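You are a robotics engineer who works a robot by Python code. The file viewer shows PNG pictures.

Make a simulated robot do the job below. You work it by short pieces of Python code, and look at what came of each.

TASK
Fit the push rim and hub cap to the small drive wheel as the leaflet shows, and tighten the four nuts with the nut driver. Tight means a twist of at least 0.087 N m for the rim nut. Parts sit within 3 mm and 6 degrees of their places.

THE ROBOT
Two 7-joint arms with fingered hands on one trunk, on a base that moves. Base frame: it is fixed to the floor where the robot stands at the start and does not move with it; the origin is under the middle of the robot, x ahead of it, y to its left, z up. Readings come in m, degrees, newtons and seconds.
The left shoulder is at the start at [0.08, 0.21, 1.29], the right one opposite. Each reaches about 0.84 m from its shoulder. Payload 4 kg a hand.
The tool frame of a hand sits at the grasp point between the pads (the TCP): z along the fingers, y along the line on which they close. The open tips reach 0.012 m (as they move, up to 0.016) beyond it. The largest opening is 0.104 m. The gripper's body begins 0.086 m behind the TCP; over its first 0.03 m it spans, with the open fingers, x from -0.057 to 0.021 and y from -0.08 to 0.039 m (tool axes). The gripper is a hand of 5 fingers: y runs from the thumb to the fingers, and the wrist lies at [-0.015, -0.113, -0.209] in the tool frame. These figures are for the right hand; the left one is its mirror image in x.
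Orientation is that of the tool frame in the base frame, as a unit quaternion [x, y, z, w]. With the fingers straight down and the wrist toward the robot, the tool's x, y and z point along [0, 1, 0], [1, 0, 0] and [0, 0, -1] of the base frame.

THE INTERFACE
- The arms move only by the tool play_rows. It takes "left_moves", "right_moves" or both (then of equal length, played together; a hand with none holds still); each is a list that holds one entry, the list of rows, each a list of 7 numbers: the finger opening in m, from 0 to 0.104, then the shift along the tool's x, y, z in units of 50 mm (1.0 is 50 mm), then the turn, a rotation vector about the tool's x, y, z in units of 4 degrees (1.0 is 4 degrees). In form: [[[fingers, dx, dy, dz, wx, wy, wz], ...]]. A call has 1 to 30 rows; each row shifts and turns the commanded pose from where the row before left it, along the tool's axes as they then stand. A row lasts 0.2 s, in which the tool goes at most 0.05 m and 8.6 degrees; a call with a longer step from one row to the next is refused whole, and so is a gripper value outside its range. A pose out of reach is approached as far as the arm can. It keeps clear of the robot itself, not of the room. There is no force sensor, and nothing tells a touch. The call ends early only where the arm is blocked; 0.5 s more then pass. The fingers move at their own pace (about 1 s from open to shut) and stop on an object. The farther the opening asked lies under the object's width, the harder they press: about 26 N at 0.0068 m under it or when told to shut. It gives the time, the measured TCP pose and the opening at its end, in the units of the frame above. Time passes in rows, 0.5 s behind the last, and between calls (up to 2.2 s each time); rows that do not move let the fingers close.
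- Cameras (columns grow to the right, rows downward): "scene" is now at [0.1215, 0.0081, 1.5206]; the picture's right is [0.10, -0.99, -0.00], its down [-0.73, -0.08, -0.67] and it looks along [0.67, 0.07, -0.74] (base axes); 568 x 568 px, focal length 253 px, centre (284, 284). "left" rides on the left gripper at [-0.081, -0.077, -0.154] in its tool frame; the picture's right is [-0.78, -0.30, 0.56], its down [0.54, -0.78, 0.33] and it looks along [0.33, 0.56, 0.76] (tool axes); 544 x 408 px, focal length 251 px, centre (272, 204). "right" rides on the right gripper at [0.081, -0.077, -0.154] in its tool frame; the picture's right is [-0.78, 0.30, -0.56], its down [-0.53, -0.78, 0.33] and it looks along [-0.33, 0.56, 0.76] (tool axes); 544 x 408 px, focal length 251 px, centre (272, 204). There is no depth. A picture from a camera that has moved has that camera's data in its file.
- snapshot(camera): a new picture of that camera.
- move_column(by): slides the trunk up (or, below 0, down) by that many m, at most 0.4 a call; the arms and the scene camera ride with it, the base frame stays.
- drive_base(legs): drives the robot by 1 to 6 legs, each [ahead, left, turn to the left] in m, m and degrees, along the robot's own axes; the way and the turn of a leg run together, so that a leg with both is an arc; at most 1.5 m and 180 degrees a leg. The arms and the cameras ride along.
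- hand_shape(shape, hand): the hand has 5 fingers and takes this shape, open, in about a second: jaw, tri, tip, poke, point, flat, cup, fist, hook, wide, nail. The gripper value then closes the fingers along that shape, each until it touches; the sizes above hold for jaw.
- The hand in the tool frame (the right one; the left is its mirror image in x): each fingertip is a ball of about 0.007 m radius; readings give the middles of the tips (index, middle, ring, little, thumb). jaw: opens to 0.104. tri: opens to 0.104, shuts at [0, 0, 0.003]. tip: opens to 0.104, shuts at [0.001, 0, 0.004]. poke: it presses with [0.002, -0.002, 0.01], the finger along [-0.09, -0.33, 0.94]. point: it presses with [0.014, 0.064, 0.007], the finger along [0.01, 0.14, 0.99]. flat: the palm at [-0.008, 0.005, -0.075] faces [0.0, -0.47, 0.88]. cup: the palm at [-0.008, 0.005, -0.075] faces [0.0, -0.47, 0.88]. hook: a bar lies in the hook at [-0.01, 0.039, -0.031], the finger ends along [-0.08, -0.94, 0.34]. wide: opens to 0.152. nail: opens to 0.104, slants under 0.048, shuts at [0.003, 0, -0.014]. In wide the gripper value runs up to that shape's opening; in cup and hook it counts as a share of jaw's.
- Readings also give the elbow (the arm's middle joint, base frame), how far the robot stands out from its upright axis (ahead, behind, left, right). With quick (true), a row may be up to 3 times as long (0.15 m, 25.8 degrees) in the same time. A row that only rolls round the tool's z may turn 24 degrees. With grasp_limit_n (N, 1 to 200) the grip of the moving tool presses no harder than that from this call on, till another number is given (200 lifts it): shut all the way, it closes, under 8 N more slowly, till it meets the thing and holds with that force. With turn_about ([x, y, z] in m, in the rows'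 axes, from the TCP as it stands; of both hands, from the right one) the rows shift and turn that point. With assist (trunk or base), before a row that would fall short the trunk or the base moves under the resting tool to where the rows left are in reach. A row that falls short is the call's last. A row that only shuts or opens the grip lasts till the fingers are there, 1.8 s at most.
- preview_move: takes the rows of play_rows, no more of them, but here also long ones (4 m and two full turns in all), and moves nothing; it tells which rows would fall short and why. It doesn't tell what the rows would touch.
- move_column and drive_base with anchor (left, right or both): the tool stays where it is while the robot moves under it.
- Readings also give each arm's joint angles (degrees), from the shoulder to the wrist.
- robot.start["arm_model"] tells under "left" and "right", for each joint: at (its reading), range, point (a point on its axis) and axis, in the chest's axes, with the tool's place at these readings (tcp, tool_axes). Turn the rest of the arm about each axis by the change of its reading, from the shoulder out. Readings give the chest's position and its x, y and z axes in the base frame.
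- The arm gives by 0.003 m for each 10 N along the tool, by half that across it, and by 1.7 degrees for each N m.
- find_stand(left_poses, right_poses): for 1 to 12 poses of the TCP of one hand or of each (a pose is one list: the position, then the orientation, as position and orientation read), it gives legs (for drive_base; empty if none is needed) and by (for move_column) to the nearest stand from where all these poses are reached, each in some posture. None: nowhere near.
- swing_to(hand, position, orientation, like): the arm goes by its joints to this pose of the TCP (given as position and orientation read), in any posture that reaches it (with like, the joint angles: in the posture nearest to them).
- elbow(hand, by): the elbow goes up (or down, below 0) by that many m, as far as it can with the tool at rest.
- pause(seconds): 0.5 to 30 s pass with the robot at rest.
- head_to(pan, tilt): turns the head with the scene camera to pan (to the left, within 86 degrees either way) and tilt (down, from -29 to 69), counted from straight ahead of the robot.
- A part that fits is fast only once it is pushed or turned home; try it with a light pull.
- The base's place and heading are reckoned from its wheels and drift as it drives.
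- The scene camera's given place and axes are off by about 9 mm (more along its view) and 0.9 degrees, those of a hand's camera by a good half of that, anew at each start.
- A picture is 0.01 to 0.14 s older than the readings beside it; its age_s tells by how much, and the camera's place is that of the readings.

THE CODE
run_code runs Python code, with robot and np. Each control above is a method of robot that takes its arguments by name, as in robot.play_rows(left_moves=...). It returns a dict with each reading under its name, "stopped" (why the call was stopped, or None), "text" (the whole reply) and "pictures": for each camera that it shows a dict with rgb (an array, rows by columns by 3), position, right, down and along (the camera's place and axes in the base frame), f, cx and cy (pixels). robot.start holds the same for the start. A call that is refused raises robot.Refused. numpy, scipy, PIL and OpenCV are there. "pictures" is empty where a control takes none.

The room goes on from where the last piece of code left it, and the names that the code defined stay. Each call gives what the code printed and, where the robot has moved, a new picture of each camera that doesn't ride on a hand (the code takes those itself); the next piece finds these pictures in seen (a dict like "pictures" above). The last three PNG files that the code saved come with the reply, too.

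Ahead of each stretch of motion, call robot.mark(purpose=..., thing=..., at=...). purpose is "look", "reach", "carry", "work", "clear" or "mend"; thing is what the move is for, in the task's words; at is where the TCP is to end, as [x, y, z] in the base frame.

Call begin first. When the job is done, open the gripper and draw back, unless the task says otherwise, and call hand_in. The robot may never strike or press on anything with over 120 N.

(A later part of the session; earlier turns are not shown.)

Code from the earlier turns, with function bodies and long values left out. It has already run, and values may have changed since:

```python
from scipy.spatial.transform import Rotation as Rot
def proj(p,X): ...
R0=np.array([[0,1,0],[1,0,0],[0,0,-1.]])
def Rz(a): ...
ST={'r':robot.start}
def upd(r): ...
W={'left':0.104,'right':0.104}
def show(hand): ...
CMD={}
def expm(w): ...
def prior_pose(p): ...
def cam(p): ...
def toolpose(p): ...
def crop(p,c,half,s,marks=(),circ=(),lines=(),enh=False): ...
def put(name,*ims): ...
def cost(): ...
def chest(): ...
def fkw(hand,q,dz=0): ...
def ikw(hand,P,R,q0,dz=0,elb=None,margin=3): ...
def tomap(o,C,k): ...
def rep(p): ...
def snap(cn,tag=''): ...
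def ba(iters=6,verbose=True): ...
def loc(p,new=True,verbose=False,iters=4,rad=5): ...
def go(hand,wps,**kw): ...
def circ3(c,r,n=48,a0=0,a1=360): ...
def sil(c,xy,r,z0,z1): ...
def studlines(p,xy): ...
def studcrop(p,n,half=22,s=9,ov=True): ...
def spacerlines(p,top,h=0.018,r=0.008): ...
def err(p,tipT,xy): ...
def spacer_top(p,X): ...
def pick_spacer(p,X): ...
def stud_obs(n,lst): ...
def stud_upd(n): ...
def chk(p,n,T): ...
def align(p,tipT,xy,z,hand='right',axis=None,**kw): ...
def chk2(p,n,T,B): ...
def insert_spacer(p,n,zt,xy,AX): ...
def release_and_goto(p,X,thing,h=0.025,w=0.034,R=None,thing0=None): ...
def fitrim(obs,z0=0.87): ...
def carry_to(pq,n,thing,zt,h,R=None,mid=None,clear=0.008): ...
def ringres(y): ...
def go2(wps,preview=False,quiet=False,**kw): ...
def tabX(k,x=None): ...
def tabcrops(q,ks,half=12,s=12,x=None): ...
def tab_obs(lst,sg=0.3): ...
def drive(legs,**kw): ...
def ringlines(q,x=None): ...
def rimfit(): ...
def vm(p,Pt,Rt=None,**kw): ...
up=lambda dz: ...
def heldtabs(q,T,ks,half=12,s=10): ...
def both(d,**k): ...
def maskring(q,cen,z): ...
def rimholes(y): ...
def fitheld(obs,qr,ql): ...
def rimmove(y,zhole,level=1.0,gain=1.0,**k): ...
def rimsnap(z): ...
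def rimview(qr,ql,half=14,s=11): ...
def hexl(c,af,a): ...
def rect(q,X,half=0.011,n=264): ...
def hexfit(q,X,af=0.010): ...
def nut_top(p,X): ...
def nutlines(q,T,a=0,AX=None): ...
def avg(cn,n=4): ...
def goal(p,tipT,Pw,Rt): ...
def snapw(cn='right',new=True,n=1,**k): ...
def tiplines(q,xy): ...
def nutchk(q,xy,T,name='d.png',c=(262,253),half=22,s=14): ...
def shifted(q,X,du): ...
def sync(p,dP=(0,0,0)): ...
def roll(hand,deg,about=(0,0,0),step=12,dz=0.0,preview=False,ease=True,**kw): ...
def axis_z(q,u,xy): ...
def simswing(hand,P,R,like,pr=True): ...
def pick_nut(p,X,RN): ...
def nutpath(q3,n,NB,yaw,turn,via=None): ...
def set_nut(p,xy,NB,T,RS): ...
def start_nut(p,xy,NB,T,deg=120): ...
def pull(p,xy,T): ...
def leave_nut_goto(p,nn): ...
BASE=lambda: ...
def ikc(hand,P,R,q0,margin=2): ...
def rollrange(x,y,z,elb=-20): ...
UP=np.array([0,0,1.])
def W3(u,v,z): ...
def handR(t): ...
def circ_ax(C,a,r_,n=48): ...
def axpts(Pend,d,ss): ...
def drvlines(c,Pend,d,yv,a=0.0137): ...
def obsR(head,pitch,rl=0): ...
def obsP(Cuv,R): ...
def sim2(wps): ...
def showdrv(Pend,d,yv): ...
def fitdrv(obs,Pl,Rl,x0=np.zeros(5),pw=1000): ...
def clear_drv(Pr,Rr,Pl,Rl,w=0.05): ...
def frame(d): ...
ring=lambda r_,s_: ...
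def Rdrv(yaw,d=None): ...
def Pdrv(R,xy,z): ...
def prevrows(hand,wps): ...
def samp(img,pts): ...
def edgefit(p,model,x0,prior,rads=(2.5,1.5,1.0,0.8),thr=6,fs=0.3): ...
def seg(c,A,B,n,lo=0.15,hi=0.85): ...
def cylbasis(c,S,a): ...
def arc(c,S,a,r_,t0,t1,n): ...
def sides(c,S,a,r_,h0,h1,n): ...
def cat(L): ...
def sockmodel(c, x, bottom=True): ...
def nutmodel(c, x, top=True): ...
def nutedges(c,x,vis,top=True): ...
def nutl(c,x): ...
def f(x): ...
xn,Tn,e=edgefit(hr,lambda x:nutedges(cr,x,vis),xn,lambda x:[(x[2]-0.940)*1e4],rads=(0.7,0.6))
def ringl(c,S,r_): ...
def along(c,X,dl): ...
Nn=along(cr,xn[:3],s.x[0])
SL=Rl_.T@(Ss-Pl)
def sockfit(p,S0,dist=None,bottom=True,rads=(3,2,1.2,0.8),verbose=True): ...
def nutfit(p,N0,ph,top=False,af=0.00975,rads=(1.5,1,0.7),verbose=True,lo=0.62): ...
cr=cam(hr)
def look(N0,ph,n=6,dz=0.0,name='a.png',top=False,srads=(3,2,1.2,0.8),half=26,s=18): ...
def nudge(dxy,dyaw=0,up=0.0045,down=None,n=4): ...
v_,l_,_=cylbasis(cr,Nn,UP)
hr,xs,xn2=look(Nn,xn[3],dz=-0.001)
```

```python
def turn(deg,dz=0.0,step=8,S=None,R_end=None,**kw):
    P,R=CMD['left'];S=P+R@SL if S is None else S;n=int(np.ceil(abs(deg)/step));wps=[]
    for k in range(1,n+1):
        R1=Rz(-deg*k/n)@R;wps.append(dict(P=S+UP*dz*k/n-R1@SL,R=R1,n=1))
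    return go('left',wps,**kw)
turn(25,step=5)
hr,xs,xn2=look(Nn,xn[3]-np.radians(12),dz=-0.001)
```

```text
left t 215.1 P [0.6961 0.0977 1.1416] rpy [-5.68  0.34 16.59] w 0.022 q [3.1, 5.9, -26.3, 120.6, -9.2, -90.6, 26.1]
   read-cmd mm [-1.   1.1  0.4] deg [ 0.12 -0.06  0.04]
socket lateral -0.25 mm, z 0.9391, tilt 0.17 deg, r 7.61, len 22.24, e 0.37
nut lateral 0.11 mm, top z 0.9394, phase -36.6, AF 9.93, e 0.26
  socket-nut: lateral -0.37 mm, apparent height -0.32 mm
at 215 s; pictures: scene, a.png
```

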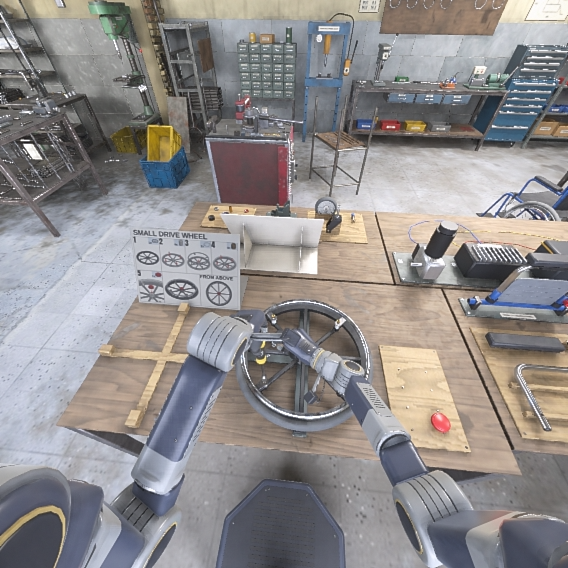

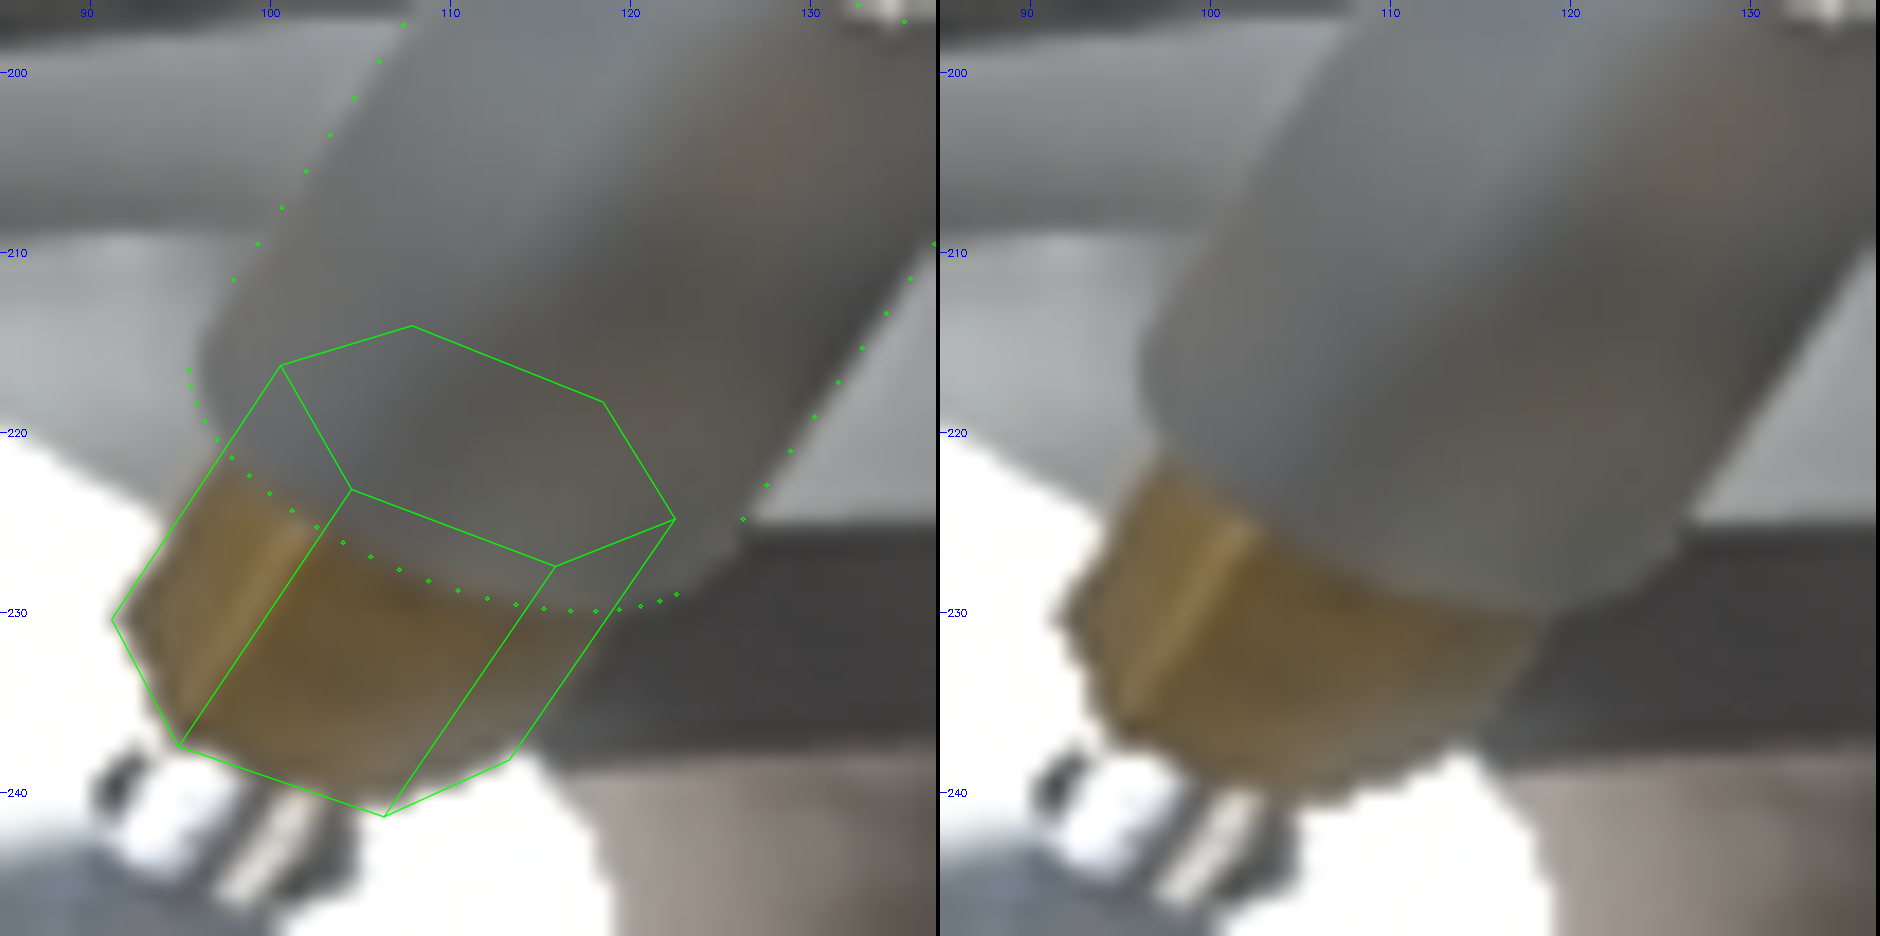

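```python
turn(60,step=8)
hr,xs,xn2=look(Nn,np.radians(-37),dz=-0.001,srads=(4,3,2,1.2,0.8))
hl=avg('left',6);put('b.png',crop(hl,(305,265),(70,50),7))
```

```text
left t 217.1 P [0.6954 0.0962 1.1414] rpy [ -5.68   0.43 -43.77] w 0.0218 q [17.7, 17.8, -22.2, 107.6, 38.4, -99.7, -35.1]
   read-cmd mm [-1.4  0.7  0.2] deg [ 0.07 -0.07 -0.32]
socket lateral -1.44 mm, z 0.9395, tilt 1.64 deg, r 7.52, len 22.03, e 0.36
nut lateral 0.10 mm, top z 0.9391, phase -39.6, AF 9.86, e 0.29
  socket-nut: lateral -1.54 mm, apparent height 0.41 mm
at 217 s; pictures: scene, a.png, b.png
```

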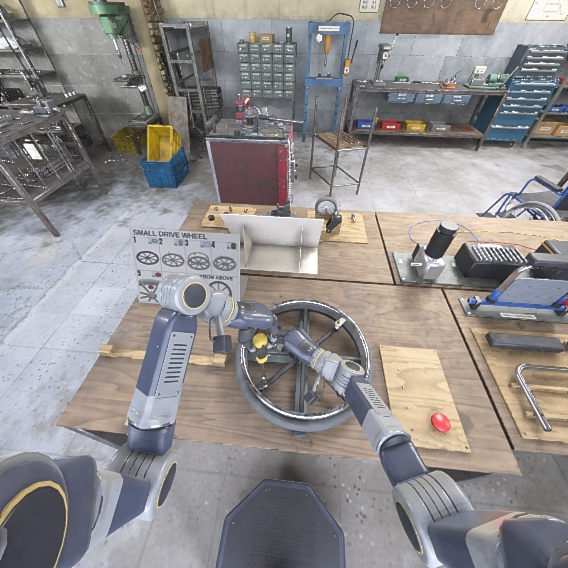

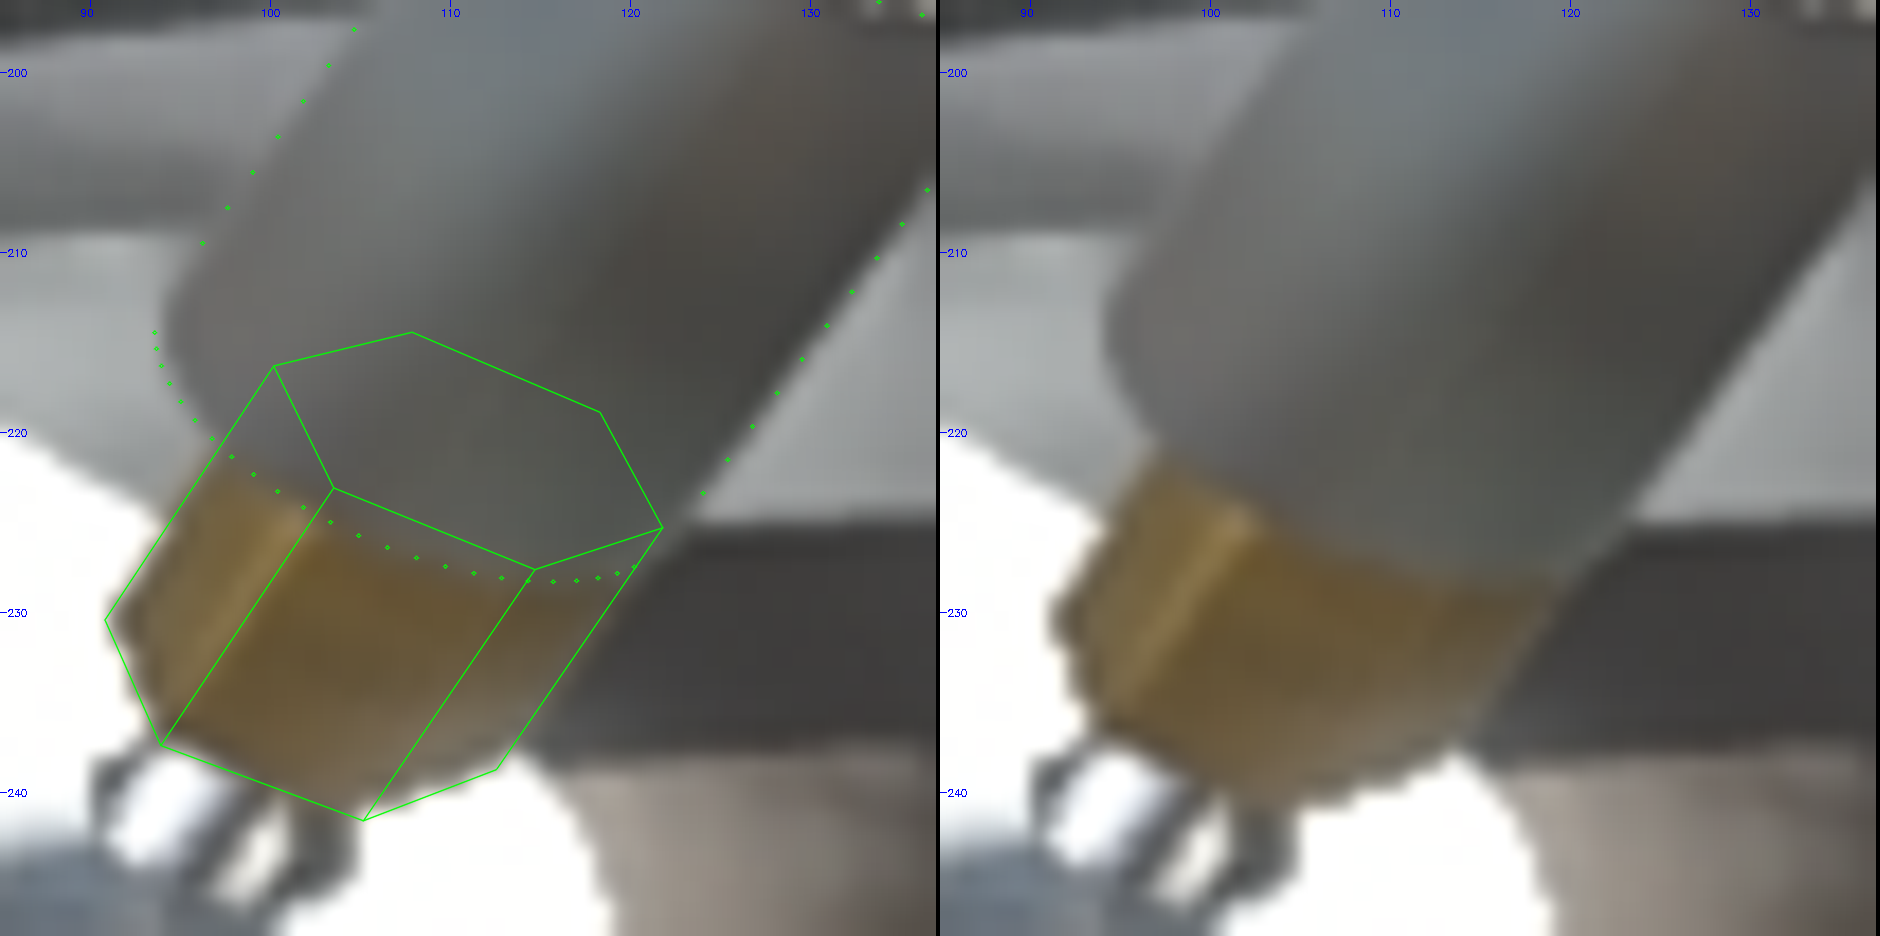

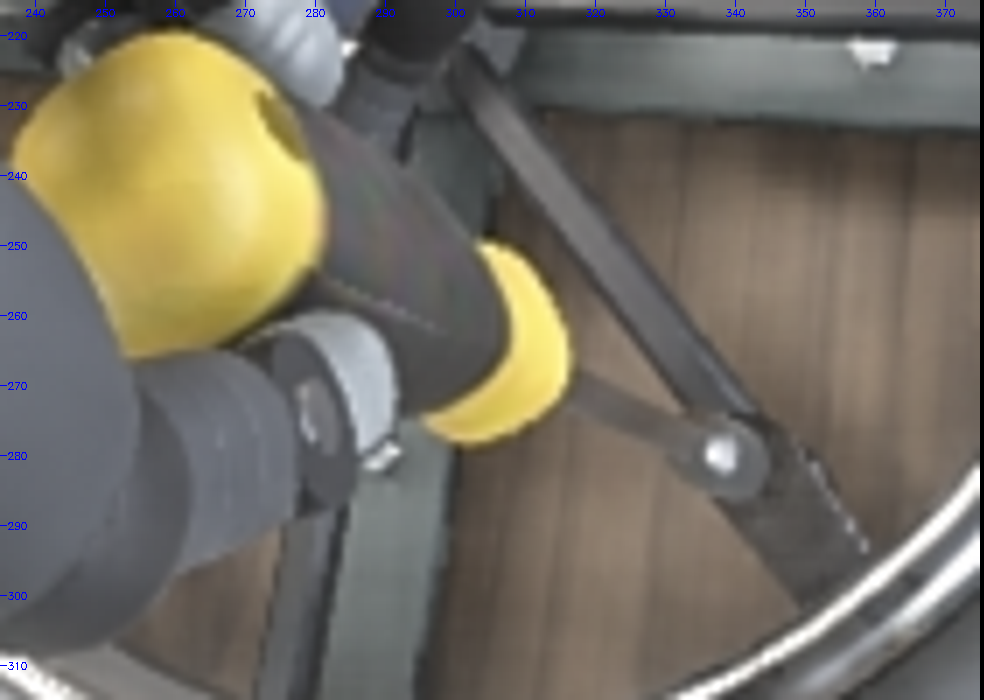

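```python
def offs(xs,xn_,c,h0=0.00068):
    v,l,D_=cylbasis(c,xn_[:3],UP);te=(c['position'][2]-xn_[2])/D_
    lat=(xs[:3]-xn_[:3])@l;rad=-((xs[2]-xn_[2])-h0)/te
    print('  if touching: lateral %.2f radial %.2f mm'%(lat*1e3,rad*1e3));return l*lat+v*rad
nudge(-l_*0.00024-v_*0.0016,2.0,up=0.004)
Nn2=Nn-UP*0.0004
hr,xs,xn2=look(Nn2,np.radians(-40),dz=-0.001,srads=(4,3,2,1.2,0.8));e_=offs(xs,xn2,cam(hr))
```

```text
left t 218.6 P [0.6964 0.0985 1.1419] rpy [ -5.82   0.48 -41.67] w 0.0217 q [17.7, 17.4, -22.0, 108.1, 37.5, -99.1, -33.6]
   read-cmd mm [-0.6  1.3  0.7] deg [ 0.    0.06 -0.21]
socket lateral -2.19 mm, z 0.9399, tilt 1.96 deg, r 7.52, len 21.91, e 0.39
nut lateral 0.13 mm, top z 0.9392, phase -38.0, AF 9.90, e 0.34
  socket-nut: lateral -2.32 mm, apparent height 0.71 mm
  if touching: lateral -2.32 radial -0.05 mm
at 219 s; pictures: scene, a.png
```

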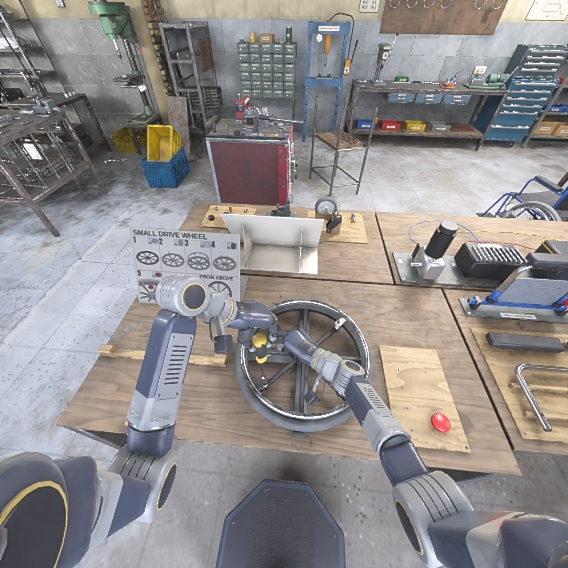

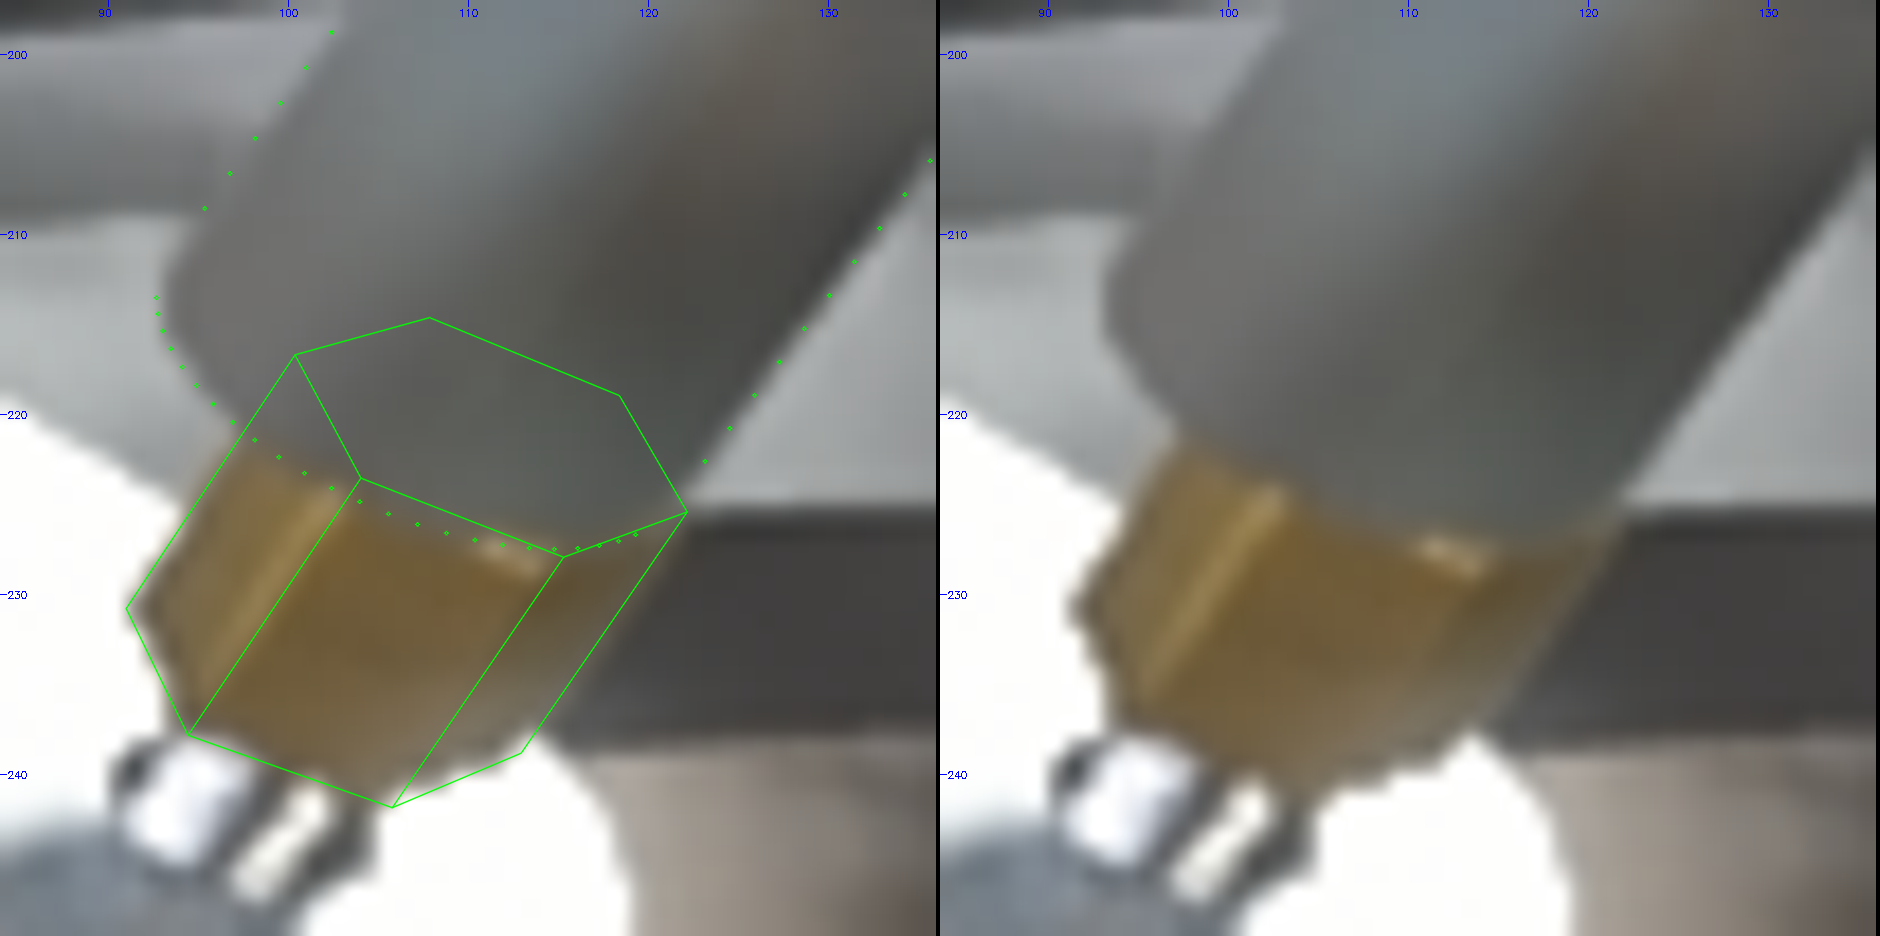

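```python
cr=cam(hr)
def shaftl(c,xs):
    a=np.array([xs[3],xs[4],1]);a/=np.linalg.norm(a);return [s_[0] for s_ in sides(c,xs[:3],a,0.0035,0.03,0.125,2)]
put('a.png',crop(hr,(185,110),(80,110),5,lines=shaftl(cr,xs)+[proj(cr,np.array([xn2[:3]-UP*0.04,xn2[:3]+UP*0.13]))]),crop(hr,(90,250),(45,60),9,lines=[proj(cr,np.array([xn2[:3]-UP*0.05,xn2[:3]+UP*0.13]))]))
hl=avg('left',4);hs=avg('scene',4);cl,cs=cam(hl),cam(hs);Pl,Rl_=toolpose(dict(hl,est=prior_pose(hl)))
a=np.array([xs[3],xs[4],1]);a/=np.linalg.norm(a)
put('b.png',crop(hl,(295,255),(60,45),7,lines=drvlines(cl,xs[:3]+a*0.2305,-a,Rl_[:,1],0.0143)),crop(hs,(262,360),(30,40),8,lines=drvlines(cs,xs[:3]+a*0.2305,-a,Rl_[:,1],0.0143)))
print(Pl,Rl_.T@(xs[:3]-Pl),Rl_.T@(xs[:3]+a*0.2-Pl),SL)
```

```text
[0.6944 0.098  1.1442] [0.0182 0.0006 0.2035] [0.001  0.0045 0.0043] [0.0206 0.0004 0.2029]
at 219 s; pictures: a.png, b.png
```

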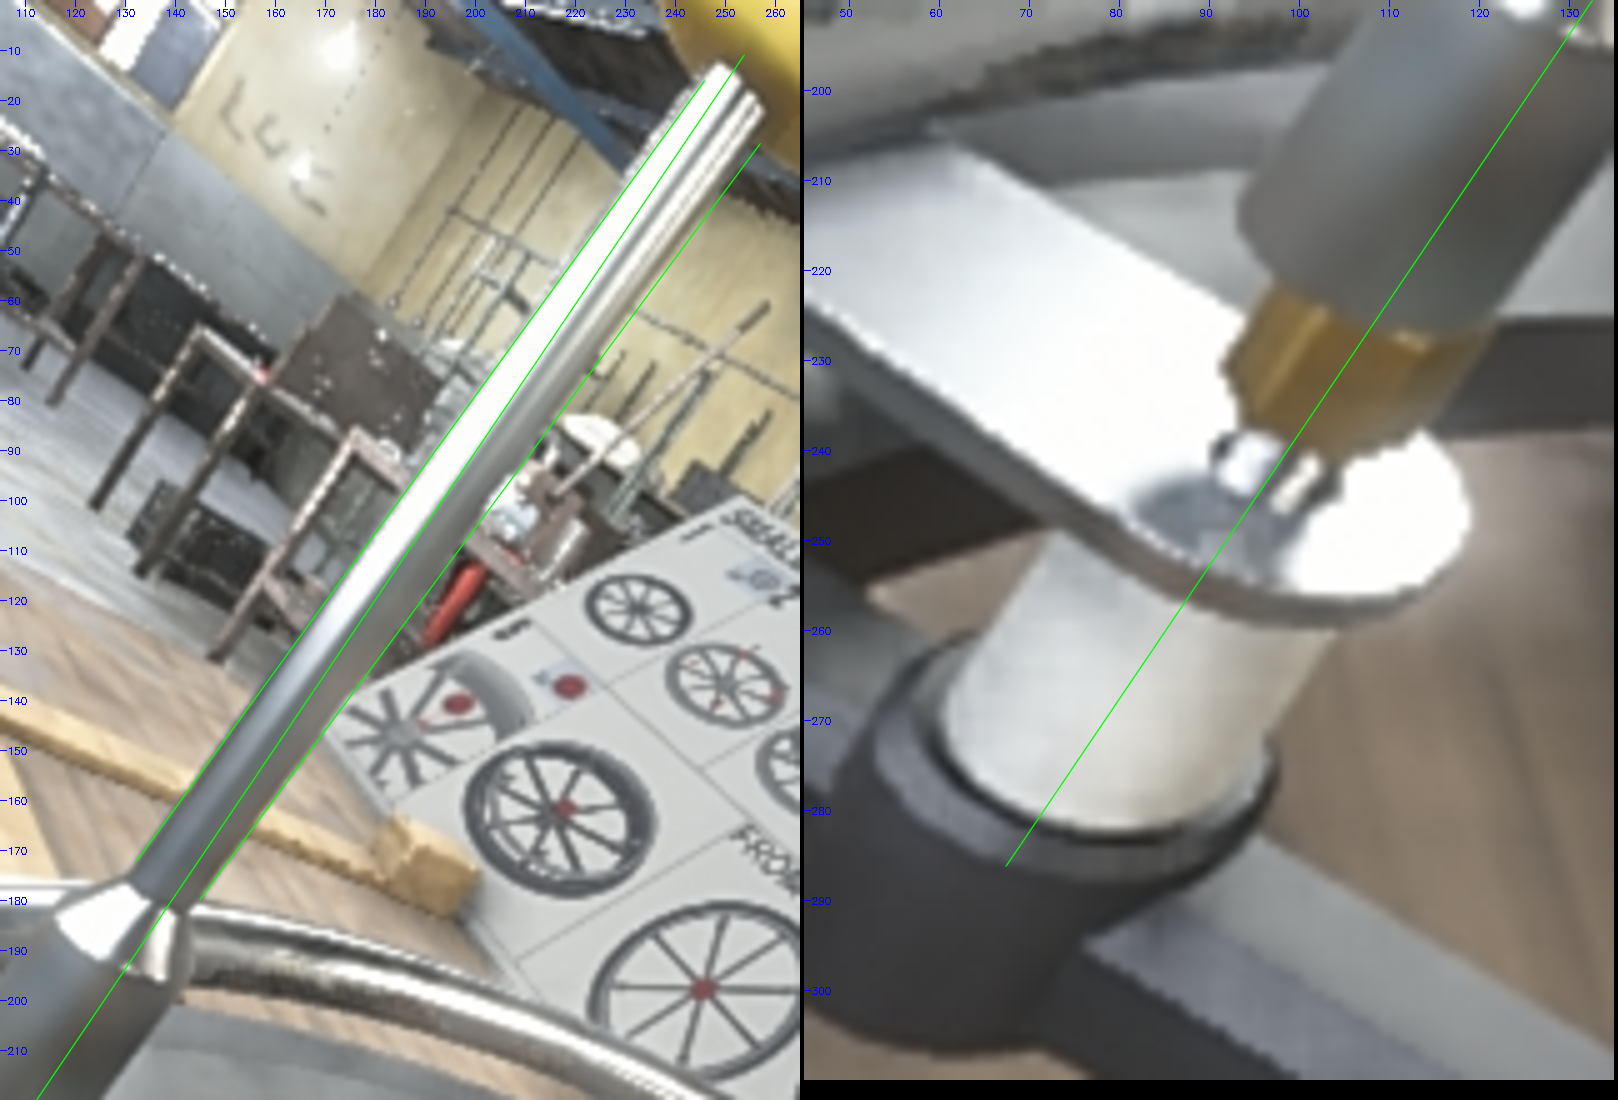

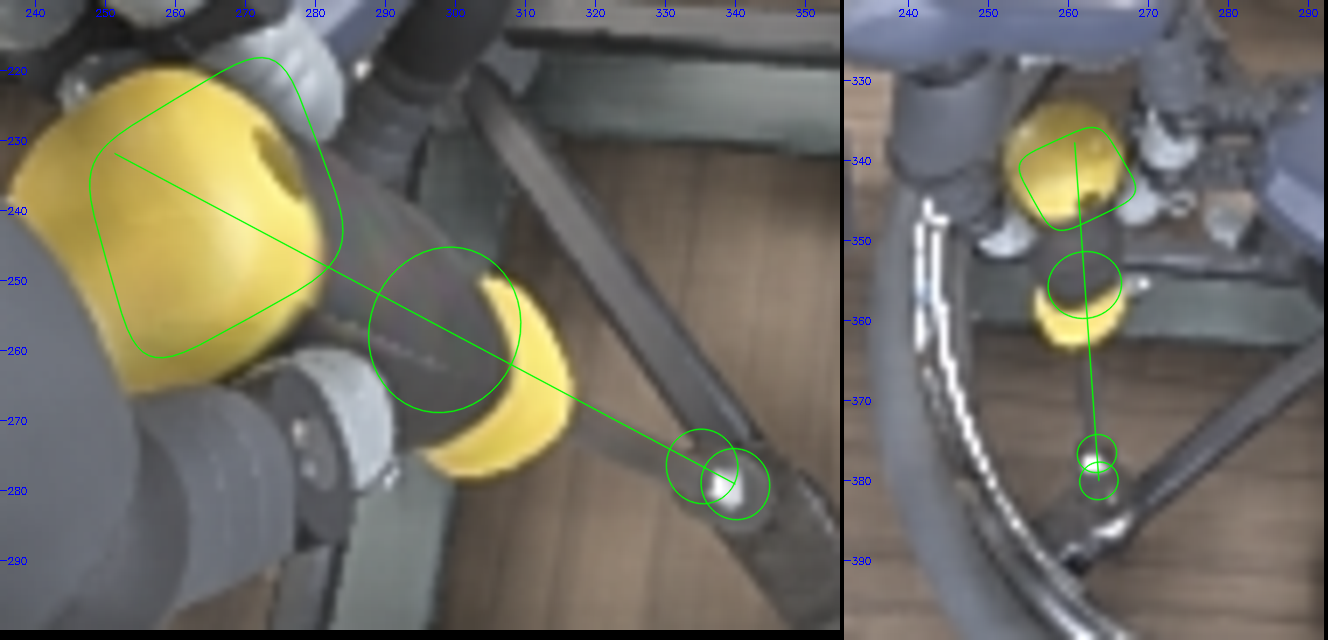

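```python
def nudge(dxy,dyaw=0,up=0.004,down=None,n=4,tilt=(0,0,0)):
    P,R=CMD['left'];R1=expm(np.array(tilt))@Rz(dyaw)@R;S=P+R@SL;P1=S+np.r_[dxy[:2],0]-R1@SL
    return go('left',[dict(P=P+UP*up,n=2),dict(P=P1+UP*up,R=R1,n=2),dict(P=P1+UP*(up-(up if down is None else down)),n=n)])
SL=SL+CMD['left'][1].T@(-0.0012*l_+0.0013*v_)
nudge(-e_,0.5,tilt=v_*np.radians(1.2))
hr,xs,xn2=look(Nn2,np.radians(-39),dz=-0.001,srads=(4,3,2,1.2,0.8));e_=offs(xs,xn2,cam(hr))
```

```text
left t 220.4 P [0.6932 0.0988 1.1408] rpy [ -5.32  -0.36 -41.27] w 0.0215 q [18.2, 15.7, -21.8, 109.4, 37.0, -98.3, -34.5]
   read-cmd mm [-1.9  1.2 -0.4] deg [ 0.12  0.27 -0.31]
socket lateral -0.12 mm, z 0.9380, tilt 0.55 deg, r 7.52, len 22.09, e 0.39
nut lateral 0.09 mm, top z 0.9392, phase -38.6, AF 9.82, e 0.32
  socket-nut: lateral -0.21 mm, apparent height -1.21 mm
  if touching: lateral -0.21 radial 3.19 mm
at 220 s; pictures: scene, a.png
```

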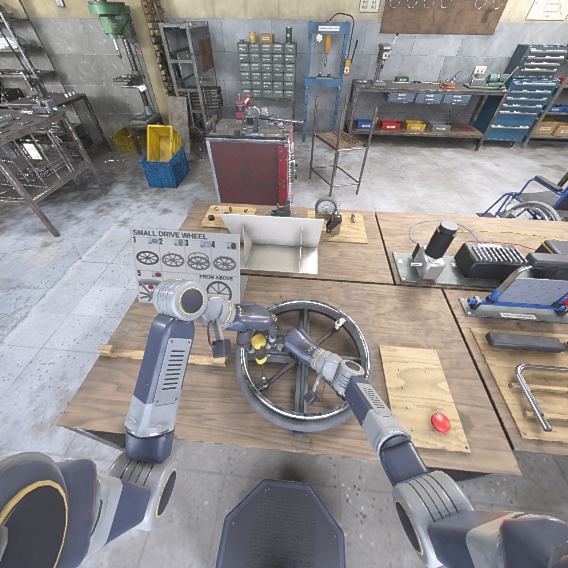

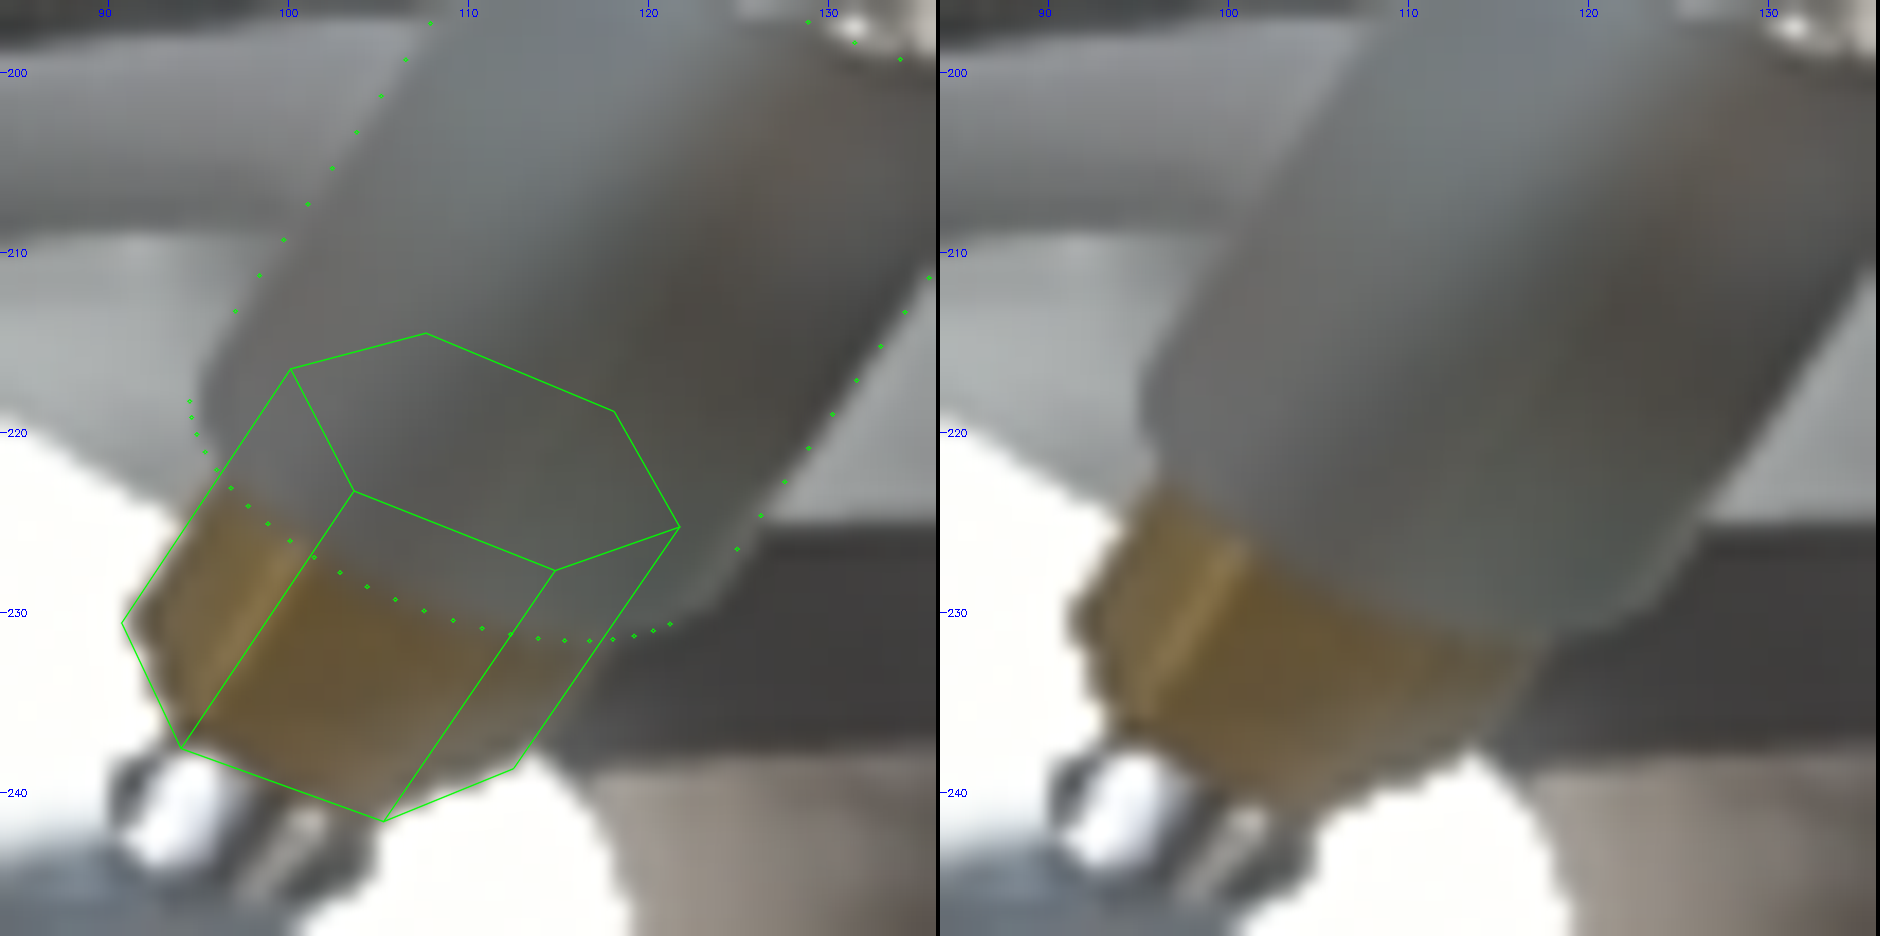

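```python
go('left',[dict(P=CMD['left'][0]-UP*0.005,n=4)])
hr=avg('right',6);cr=cam(hr)
xs,y=sockfit(hr,Nn2-UP*0.005,rads=(6,4,2,1.2,0.8))
put('a.png',crop(hr,proj(cr,Nn2-UP*0.003),(26,26),18,circ=[(a,0.1) for a in sockmodel(cr,xs)[0]]))
```

```text
left t 221.3 P [0.6935 0.0988 1.1372] rpy [ -5.32  -0.36 -41.27] w 0.0215 q [18.1, 15.2, -21.9, 109.0, 36.7, -97.6, -35.0]
   read-cmd mm [-1.6  1.2  1. ] deg [ 0.12  0.27 -0.31]
socket lateral 0.01 mm, z 0.9321, tilt 0.50 deg, r 7.51, len 23.63, e 0.45
at 221 s; pictures: scene, a.png
```

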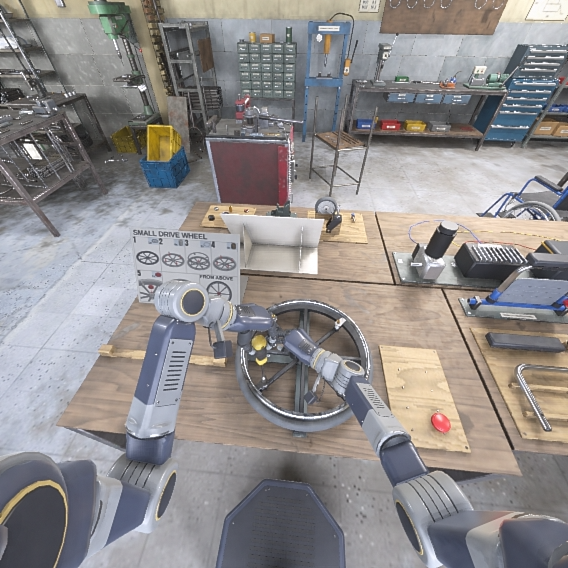

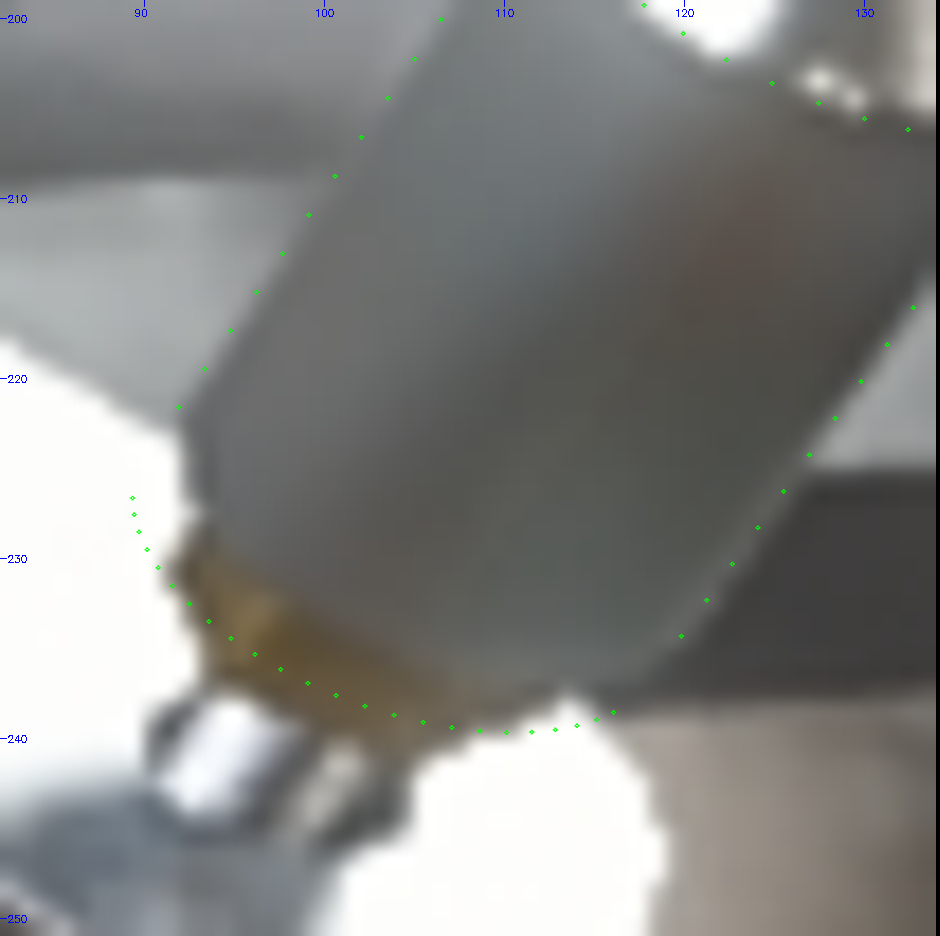

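```python
def sockz(p,S0,rads=(4,2,1.2,0.8),verbose=True):
    """socket from its sides and the shoulder arc only"""
    c=cam(p);v,l,_=cylbasis(c,S0,UP)
    def full(y): return np.r_[S0+l*y[0]+UP*y[1],(l*y[2])[:2],0.00753,0.0222,0.0035]
    y,T_,e=edgefit(p,lambda y:sockmodel(c,full(y),False),[0,0,0],lambda y:[y[2]*3],rads=rads)
    if verbose: print('socket lateral %.2f mm, z %.4f, tilt %.2f deg, e %.2f'%(y[0]*1e3,S0[2]+y[1],np.degrees(y[2]),e))
    return full(y),y
xs,y=sockz(hr,np.r_[Nn[:2],0.9337],rads=(2,1.2,0.8));H0=hr
dL=CMD['left'][1].T@-UP;print('axis at the grip',SL-dL*0.2)
r=turn(158,dz=-0.0006,step=8.4,preview=True)
```

```text
socket lateral 0.06 mm, z 0.9337, tilt 0.43 deg, e 0.40
axis at the grip [0.0006 0.0021 0.0039]
19 every row is in reach
left fingertips at the last pose, as now bent (base frame): [[0.684, 0.111, 1.132], [0.675, 0.095, 1.131], [0.691, 0.066, 1.198], [0.689, 0.053, 1.202], [0.716, 0.09, 1.132]]
at 221 s; pictures: scene
```

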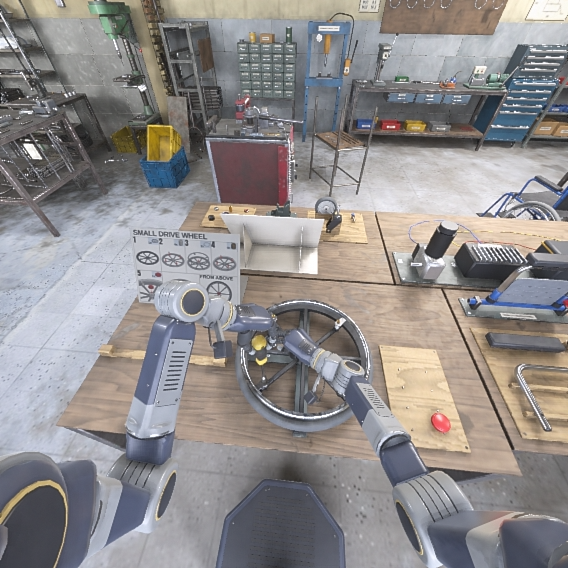

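```python
def yawof(R): M=R@R0.T;return np.degrees(np.arctan2(M[1,0]-M[0,1],M[0,0]+M[1,1]))
P,R=CMD['left'];G=np.array([0.001,0.001,0.004]);Gw=P+R@G;y0=yawof(R);tv=Rot.from_matrix((Rz(y0)@R0).T@R).as_rotvec();print(y0,np.degrees(tv),Gw)
wps=[];n=20
for k in range(1,n+1):
    R1=Rz(y0+(-200-y0)*k/n)@R0@expm(tv*max(0,1-k/10));wps.append(dict(P=Gw-UP*0.0004*k/n-R1@G,R=R1,n=1))
r=go('left',wps,preview=True)
if 'every row' in r['text']:
    go('left',wps)
    SL=np.array([0.001,0.001,0.204]);dL=np.array([0,0,1.])
    hr=avg('right',6);hl=avg('left',3);cr=cam(hr)
    xs,y=sockz(hr,np.r_[Nn[:2],0.933],rads=(3,2,1.2,0.8))
    put('a.png',crop(H0,proj(cr,Nn2-UP*0.003),(26,26),14),crop(hr,proj(cr,Nn2-UP*0.003),(26,26),14,circ=[(a,0.1) for a in sockmodel(cr,xs)[0]]))
    put('b.png',crop(hl,(305,265),(70,50),7),crop(hr,(170,130),(100,130),3));print(ST['r']['left_fingertips'],ST['r']['left_elbow'])
```

```text
-40.986980592105475 [-0.6412 -5.24   -0.    ] [0.6963 0.0974 1.1321]
20 every row is in reach
left fingertips at the last pose, as now bent (base frame): [[0.682, 0.113, 1.132], [0.673, 0.097, 1.132], [0.69, 0.074, 1.201], [0.688, 0.062, 1.206], [0.714, 0.092, 1.133]]
left t 225.7 P [0.6954 0.0987 1.1369] rpy [  0.     0.   159.48] w 0.0212 q [10.3, 76.7, -94.7, 67.7, 95.5, -114.0, -152.5]
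   read-cmd mm [-2.2  0.7  1.2] deg [ 0.    0.   -0.52]
socket lateral 0.06 mm, z 0.9320, tilt 0.10 deg, e 0.38
[[-0.0082, 0.0164, 0.0036], [0.0091, 0.0205, 0.003], [0.0256, -0.0043, -0.0644], [0.0381, -0.0065, -0.0697], [-0.0003, -0.02, 0.0026]] [0.5979, 0.27, 1.3894]
at 226 s; pictures: scene, a.png, b.png
```

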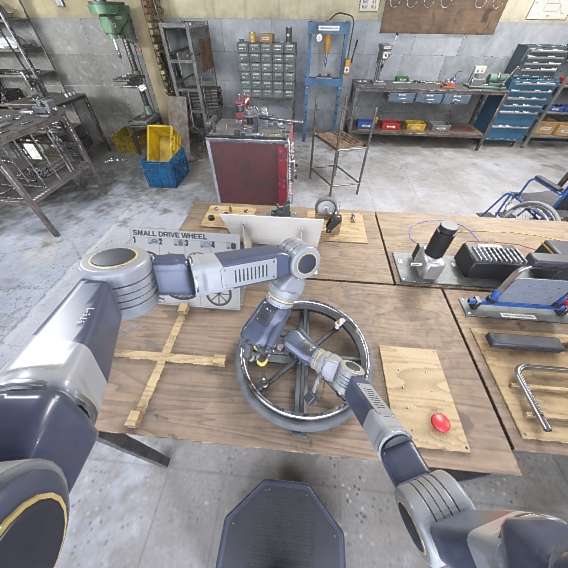

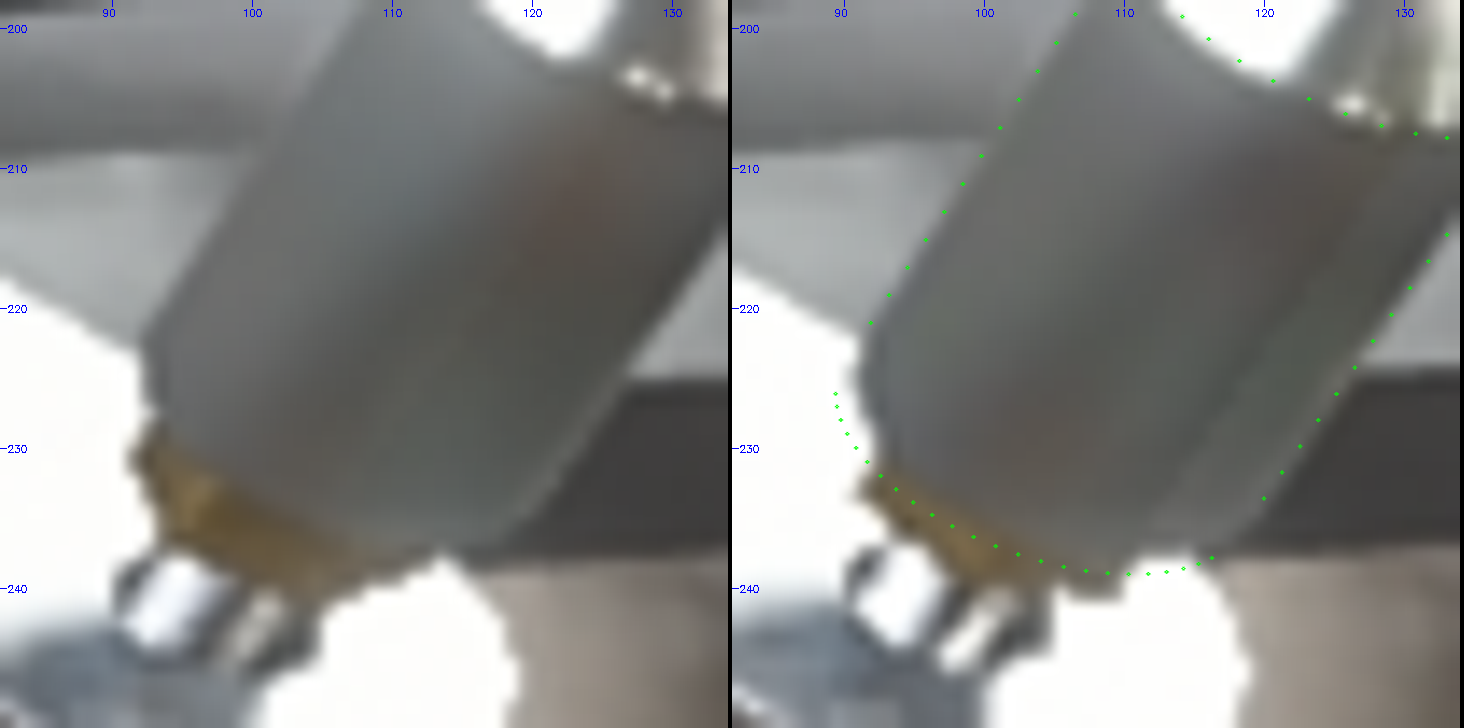

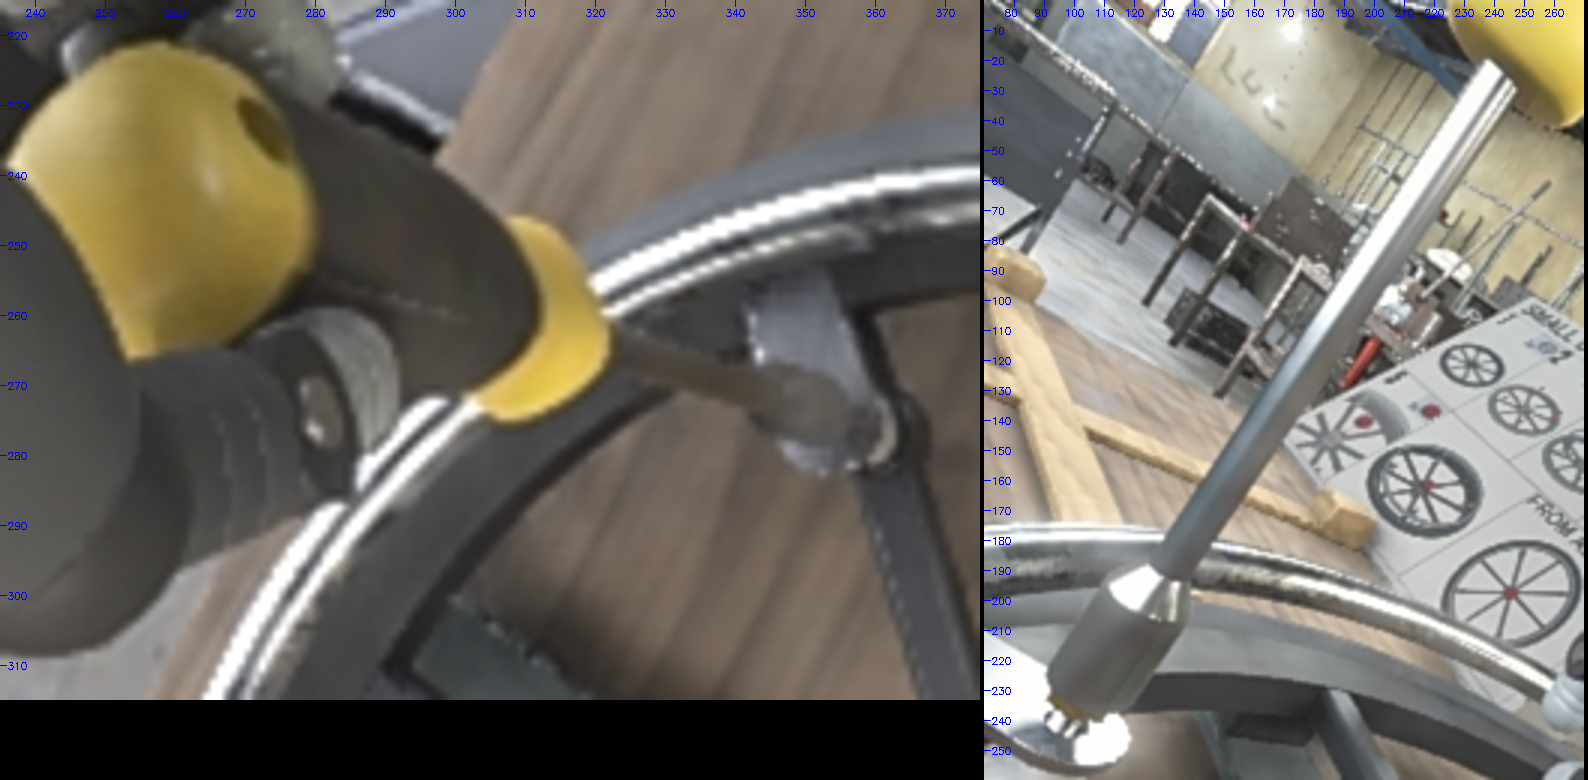

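```python
W['left']=0.0
rows=[[w_,0,0,0,0,0,0] for w_ in(0.020,0.027,0.036)]
upd(robot.play_rows(left_moves=[rows]));W['left']=0.036;show('left')
hr=avg('right',4);hl=avg('left',3);cr=cam(hr)
xs,y=sockz(hr,np.r_[Nn[:2],0.932],rads=(4,3,2,1.2,0.8))
put('b.png',crop(hl,(305,265),(70,50),7),crop(hr,(170,130),(100,130),3,lines=shaftl(cr,xs)));print(ST['r']['left_fingertips'])
```

```text
left t 227.4 P [0.6953 0.0988 1.137 ] rpy [  0.09  -0.07 159.64] w 0.0356 q [10.3, 76.6, -94.6, 67.6, 95.5, -114.1, -152.5]
socket lateral 0.03 mm, z 0.9332, tilt 0.21 deg, e 0.43
[[-0.0091, 0.0252, 0.0043], [0.0094, 0.026, 0.004], [0.025, -0.0065, -0.0579], [0.0357, -0.0078, -0.0637], [0.0004, -0.0259, 0.0026]]
at 227 s; pictures: scene, b.png
```

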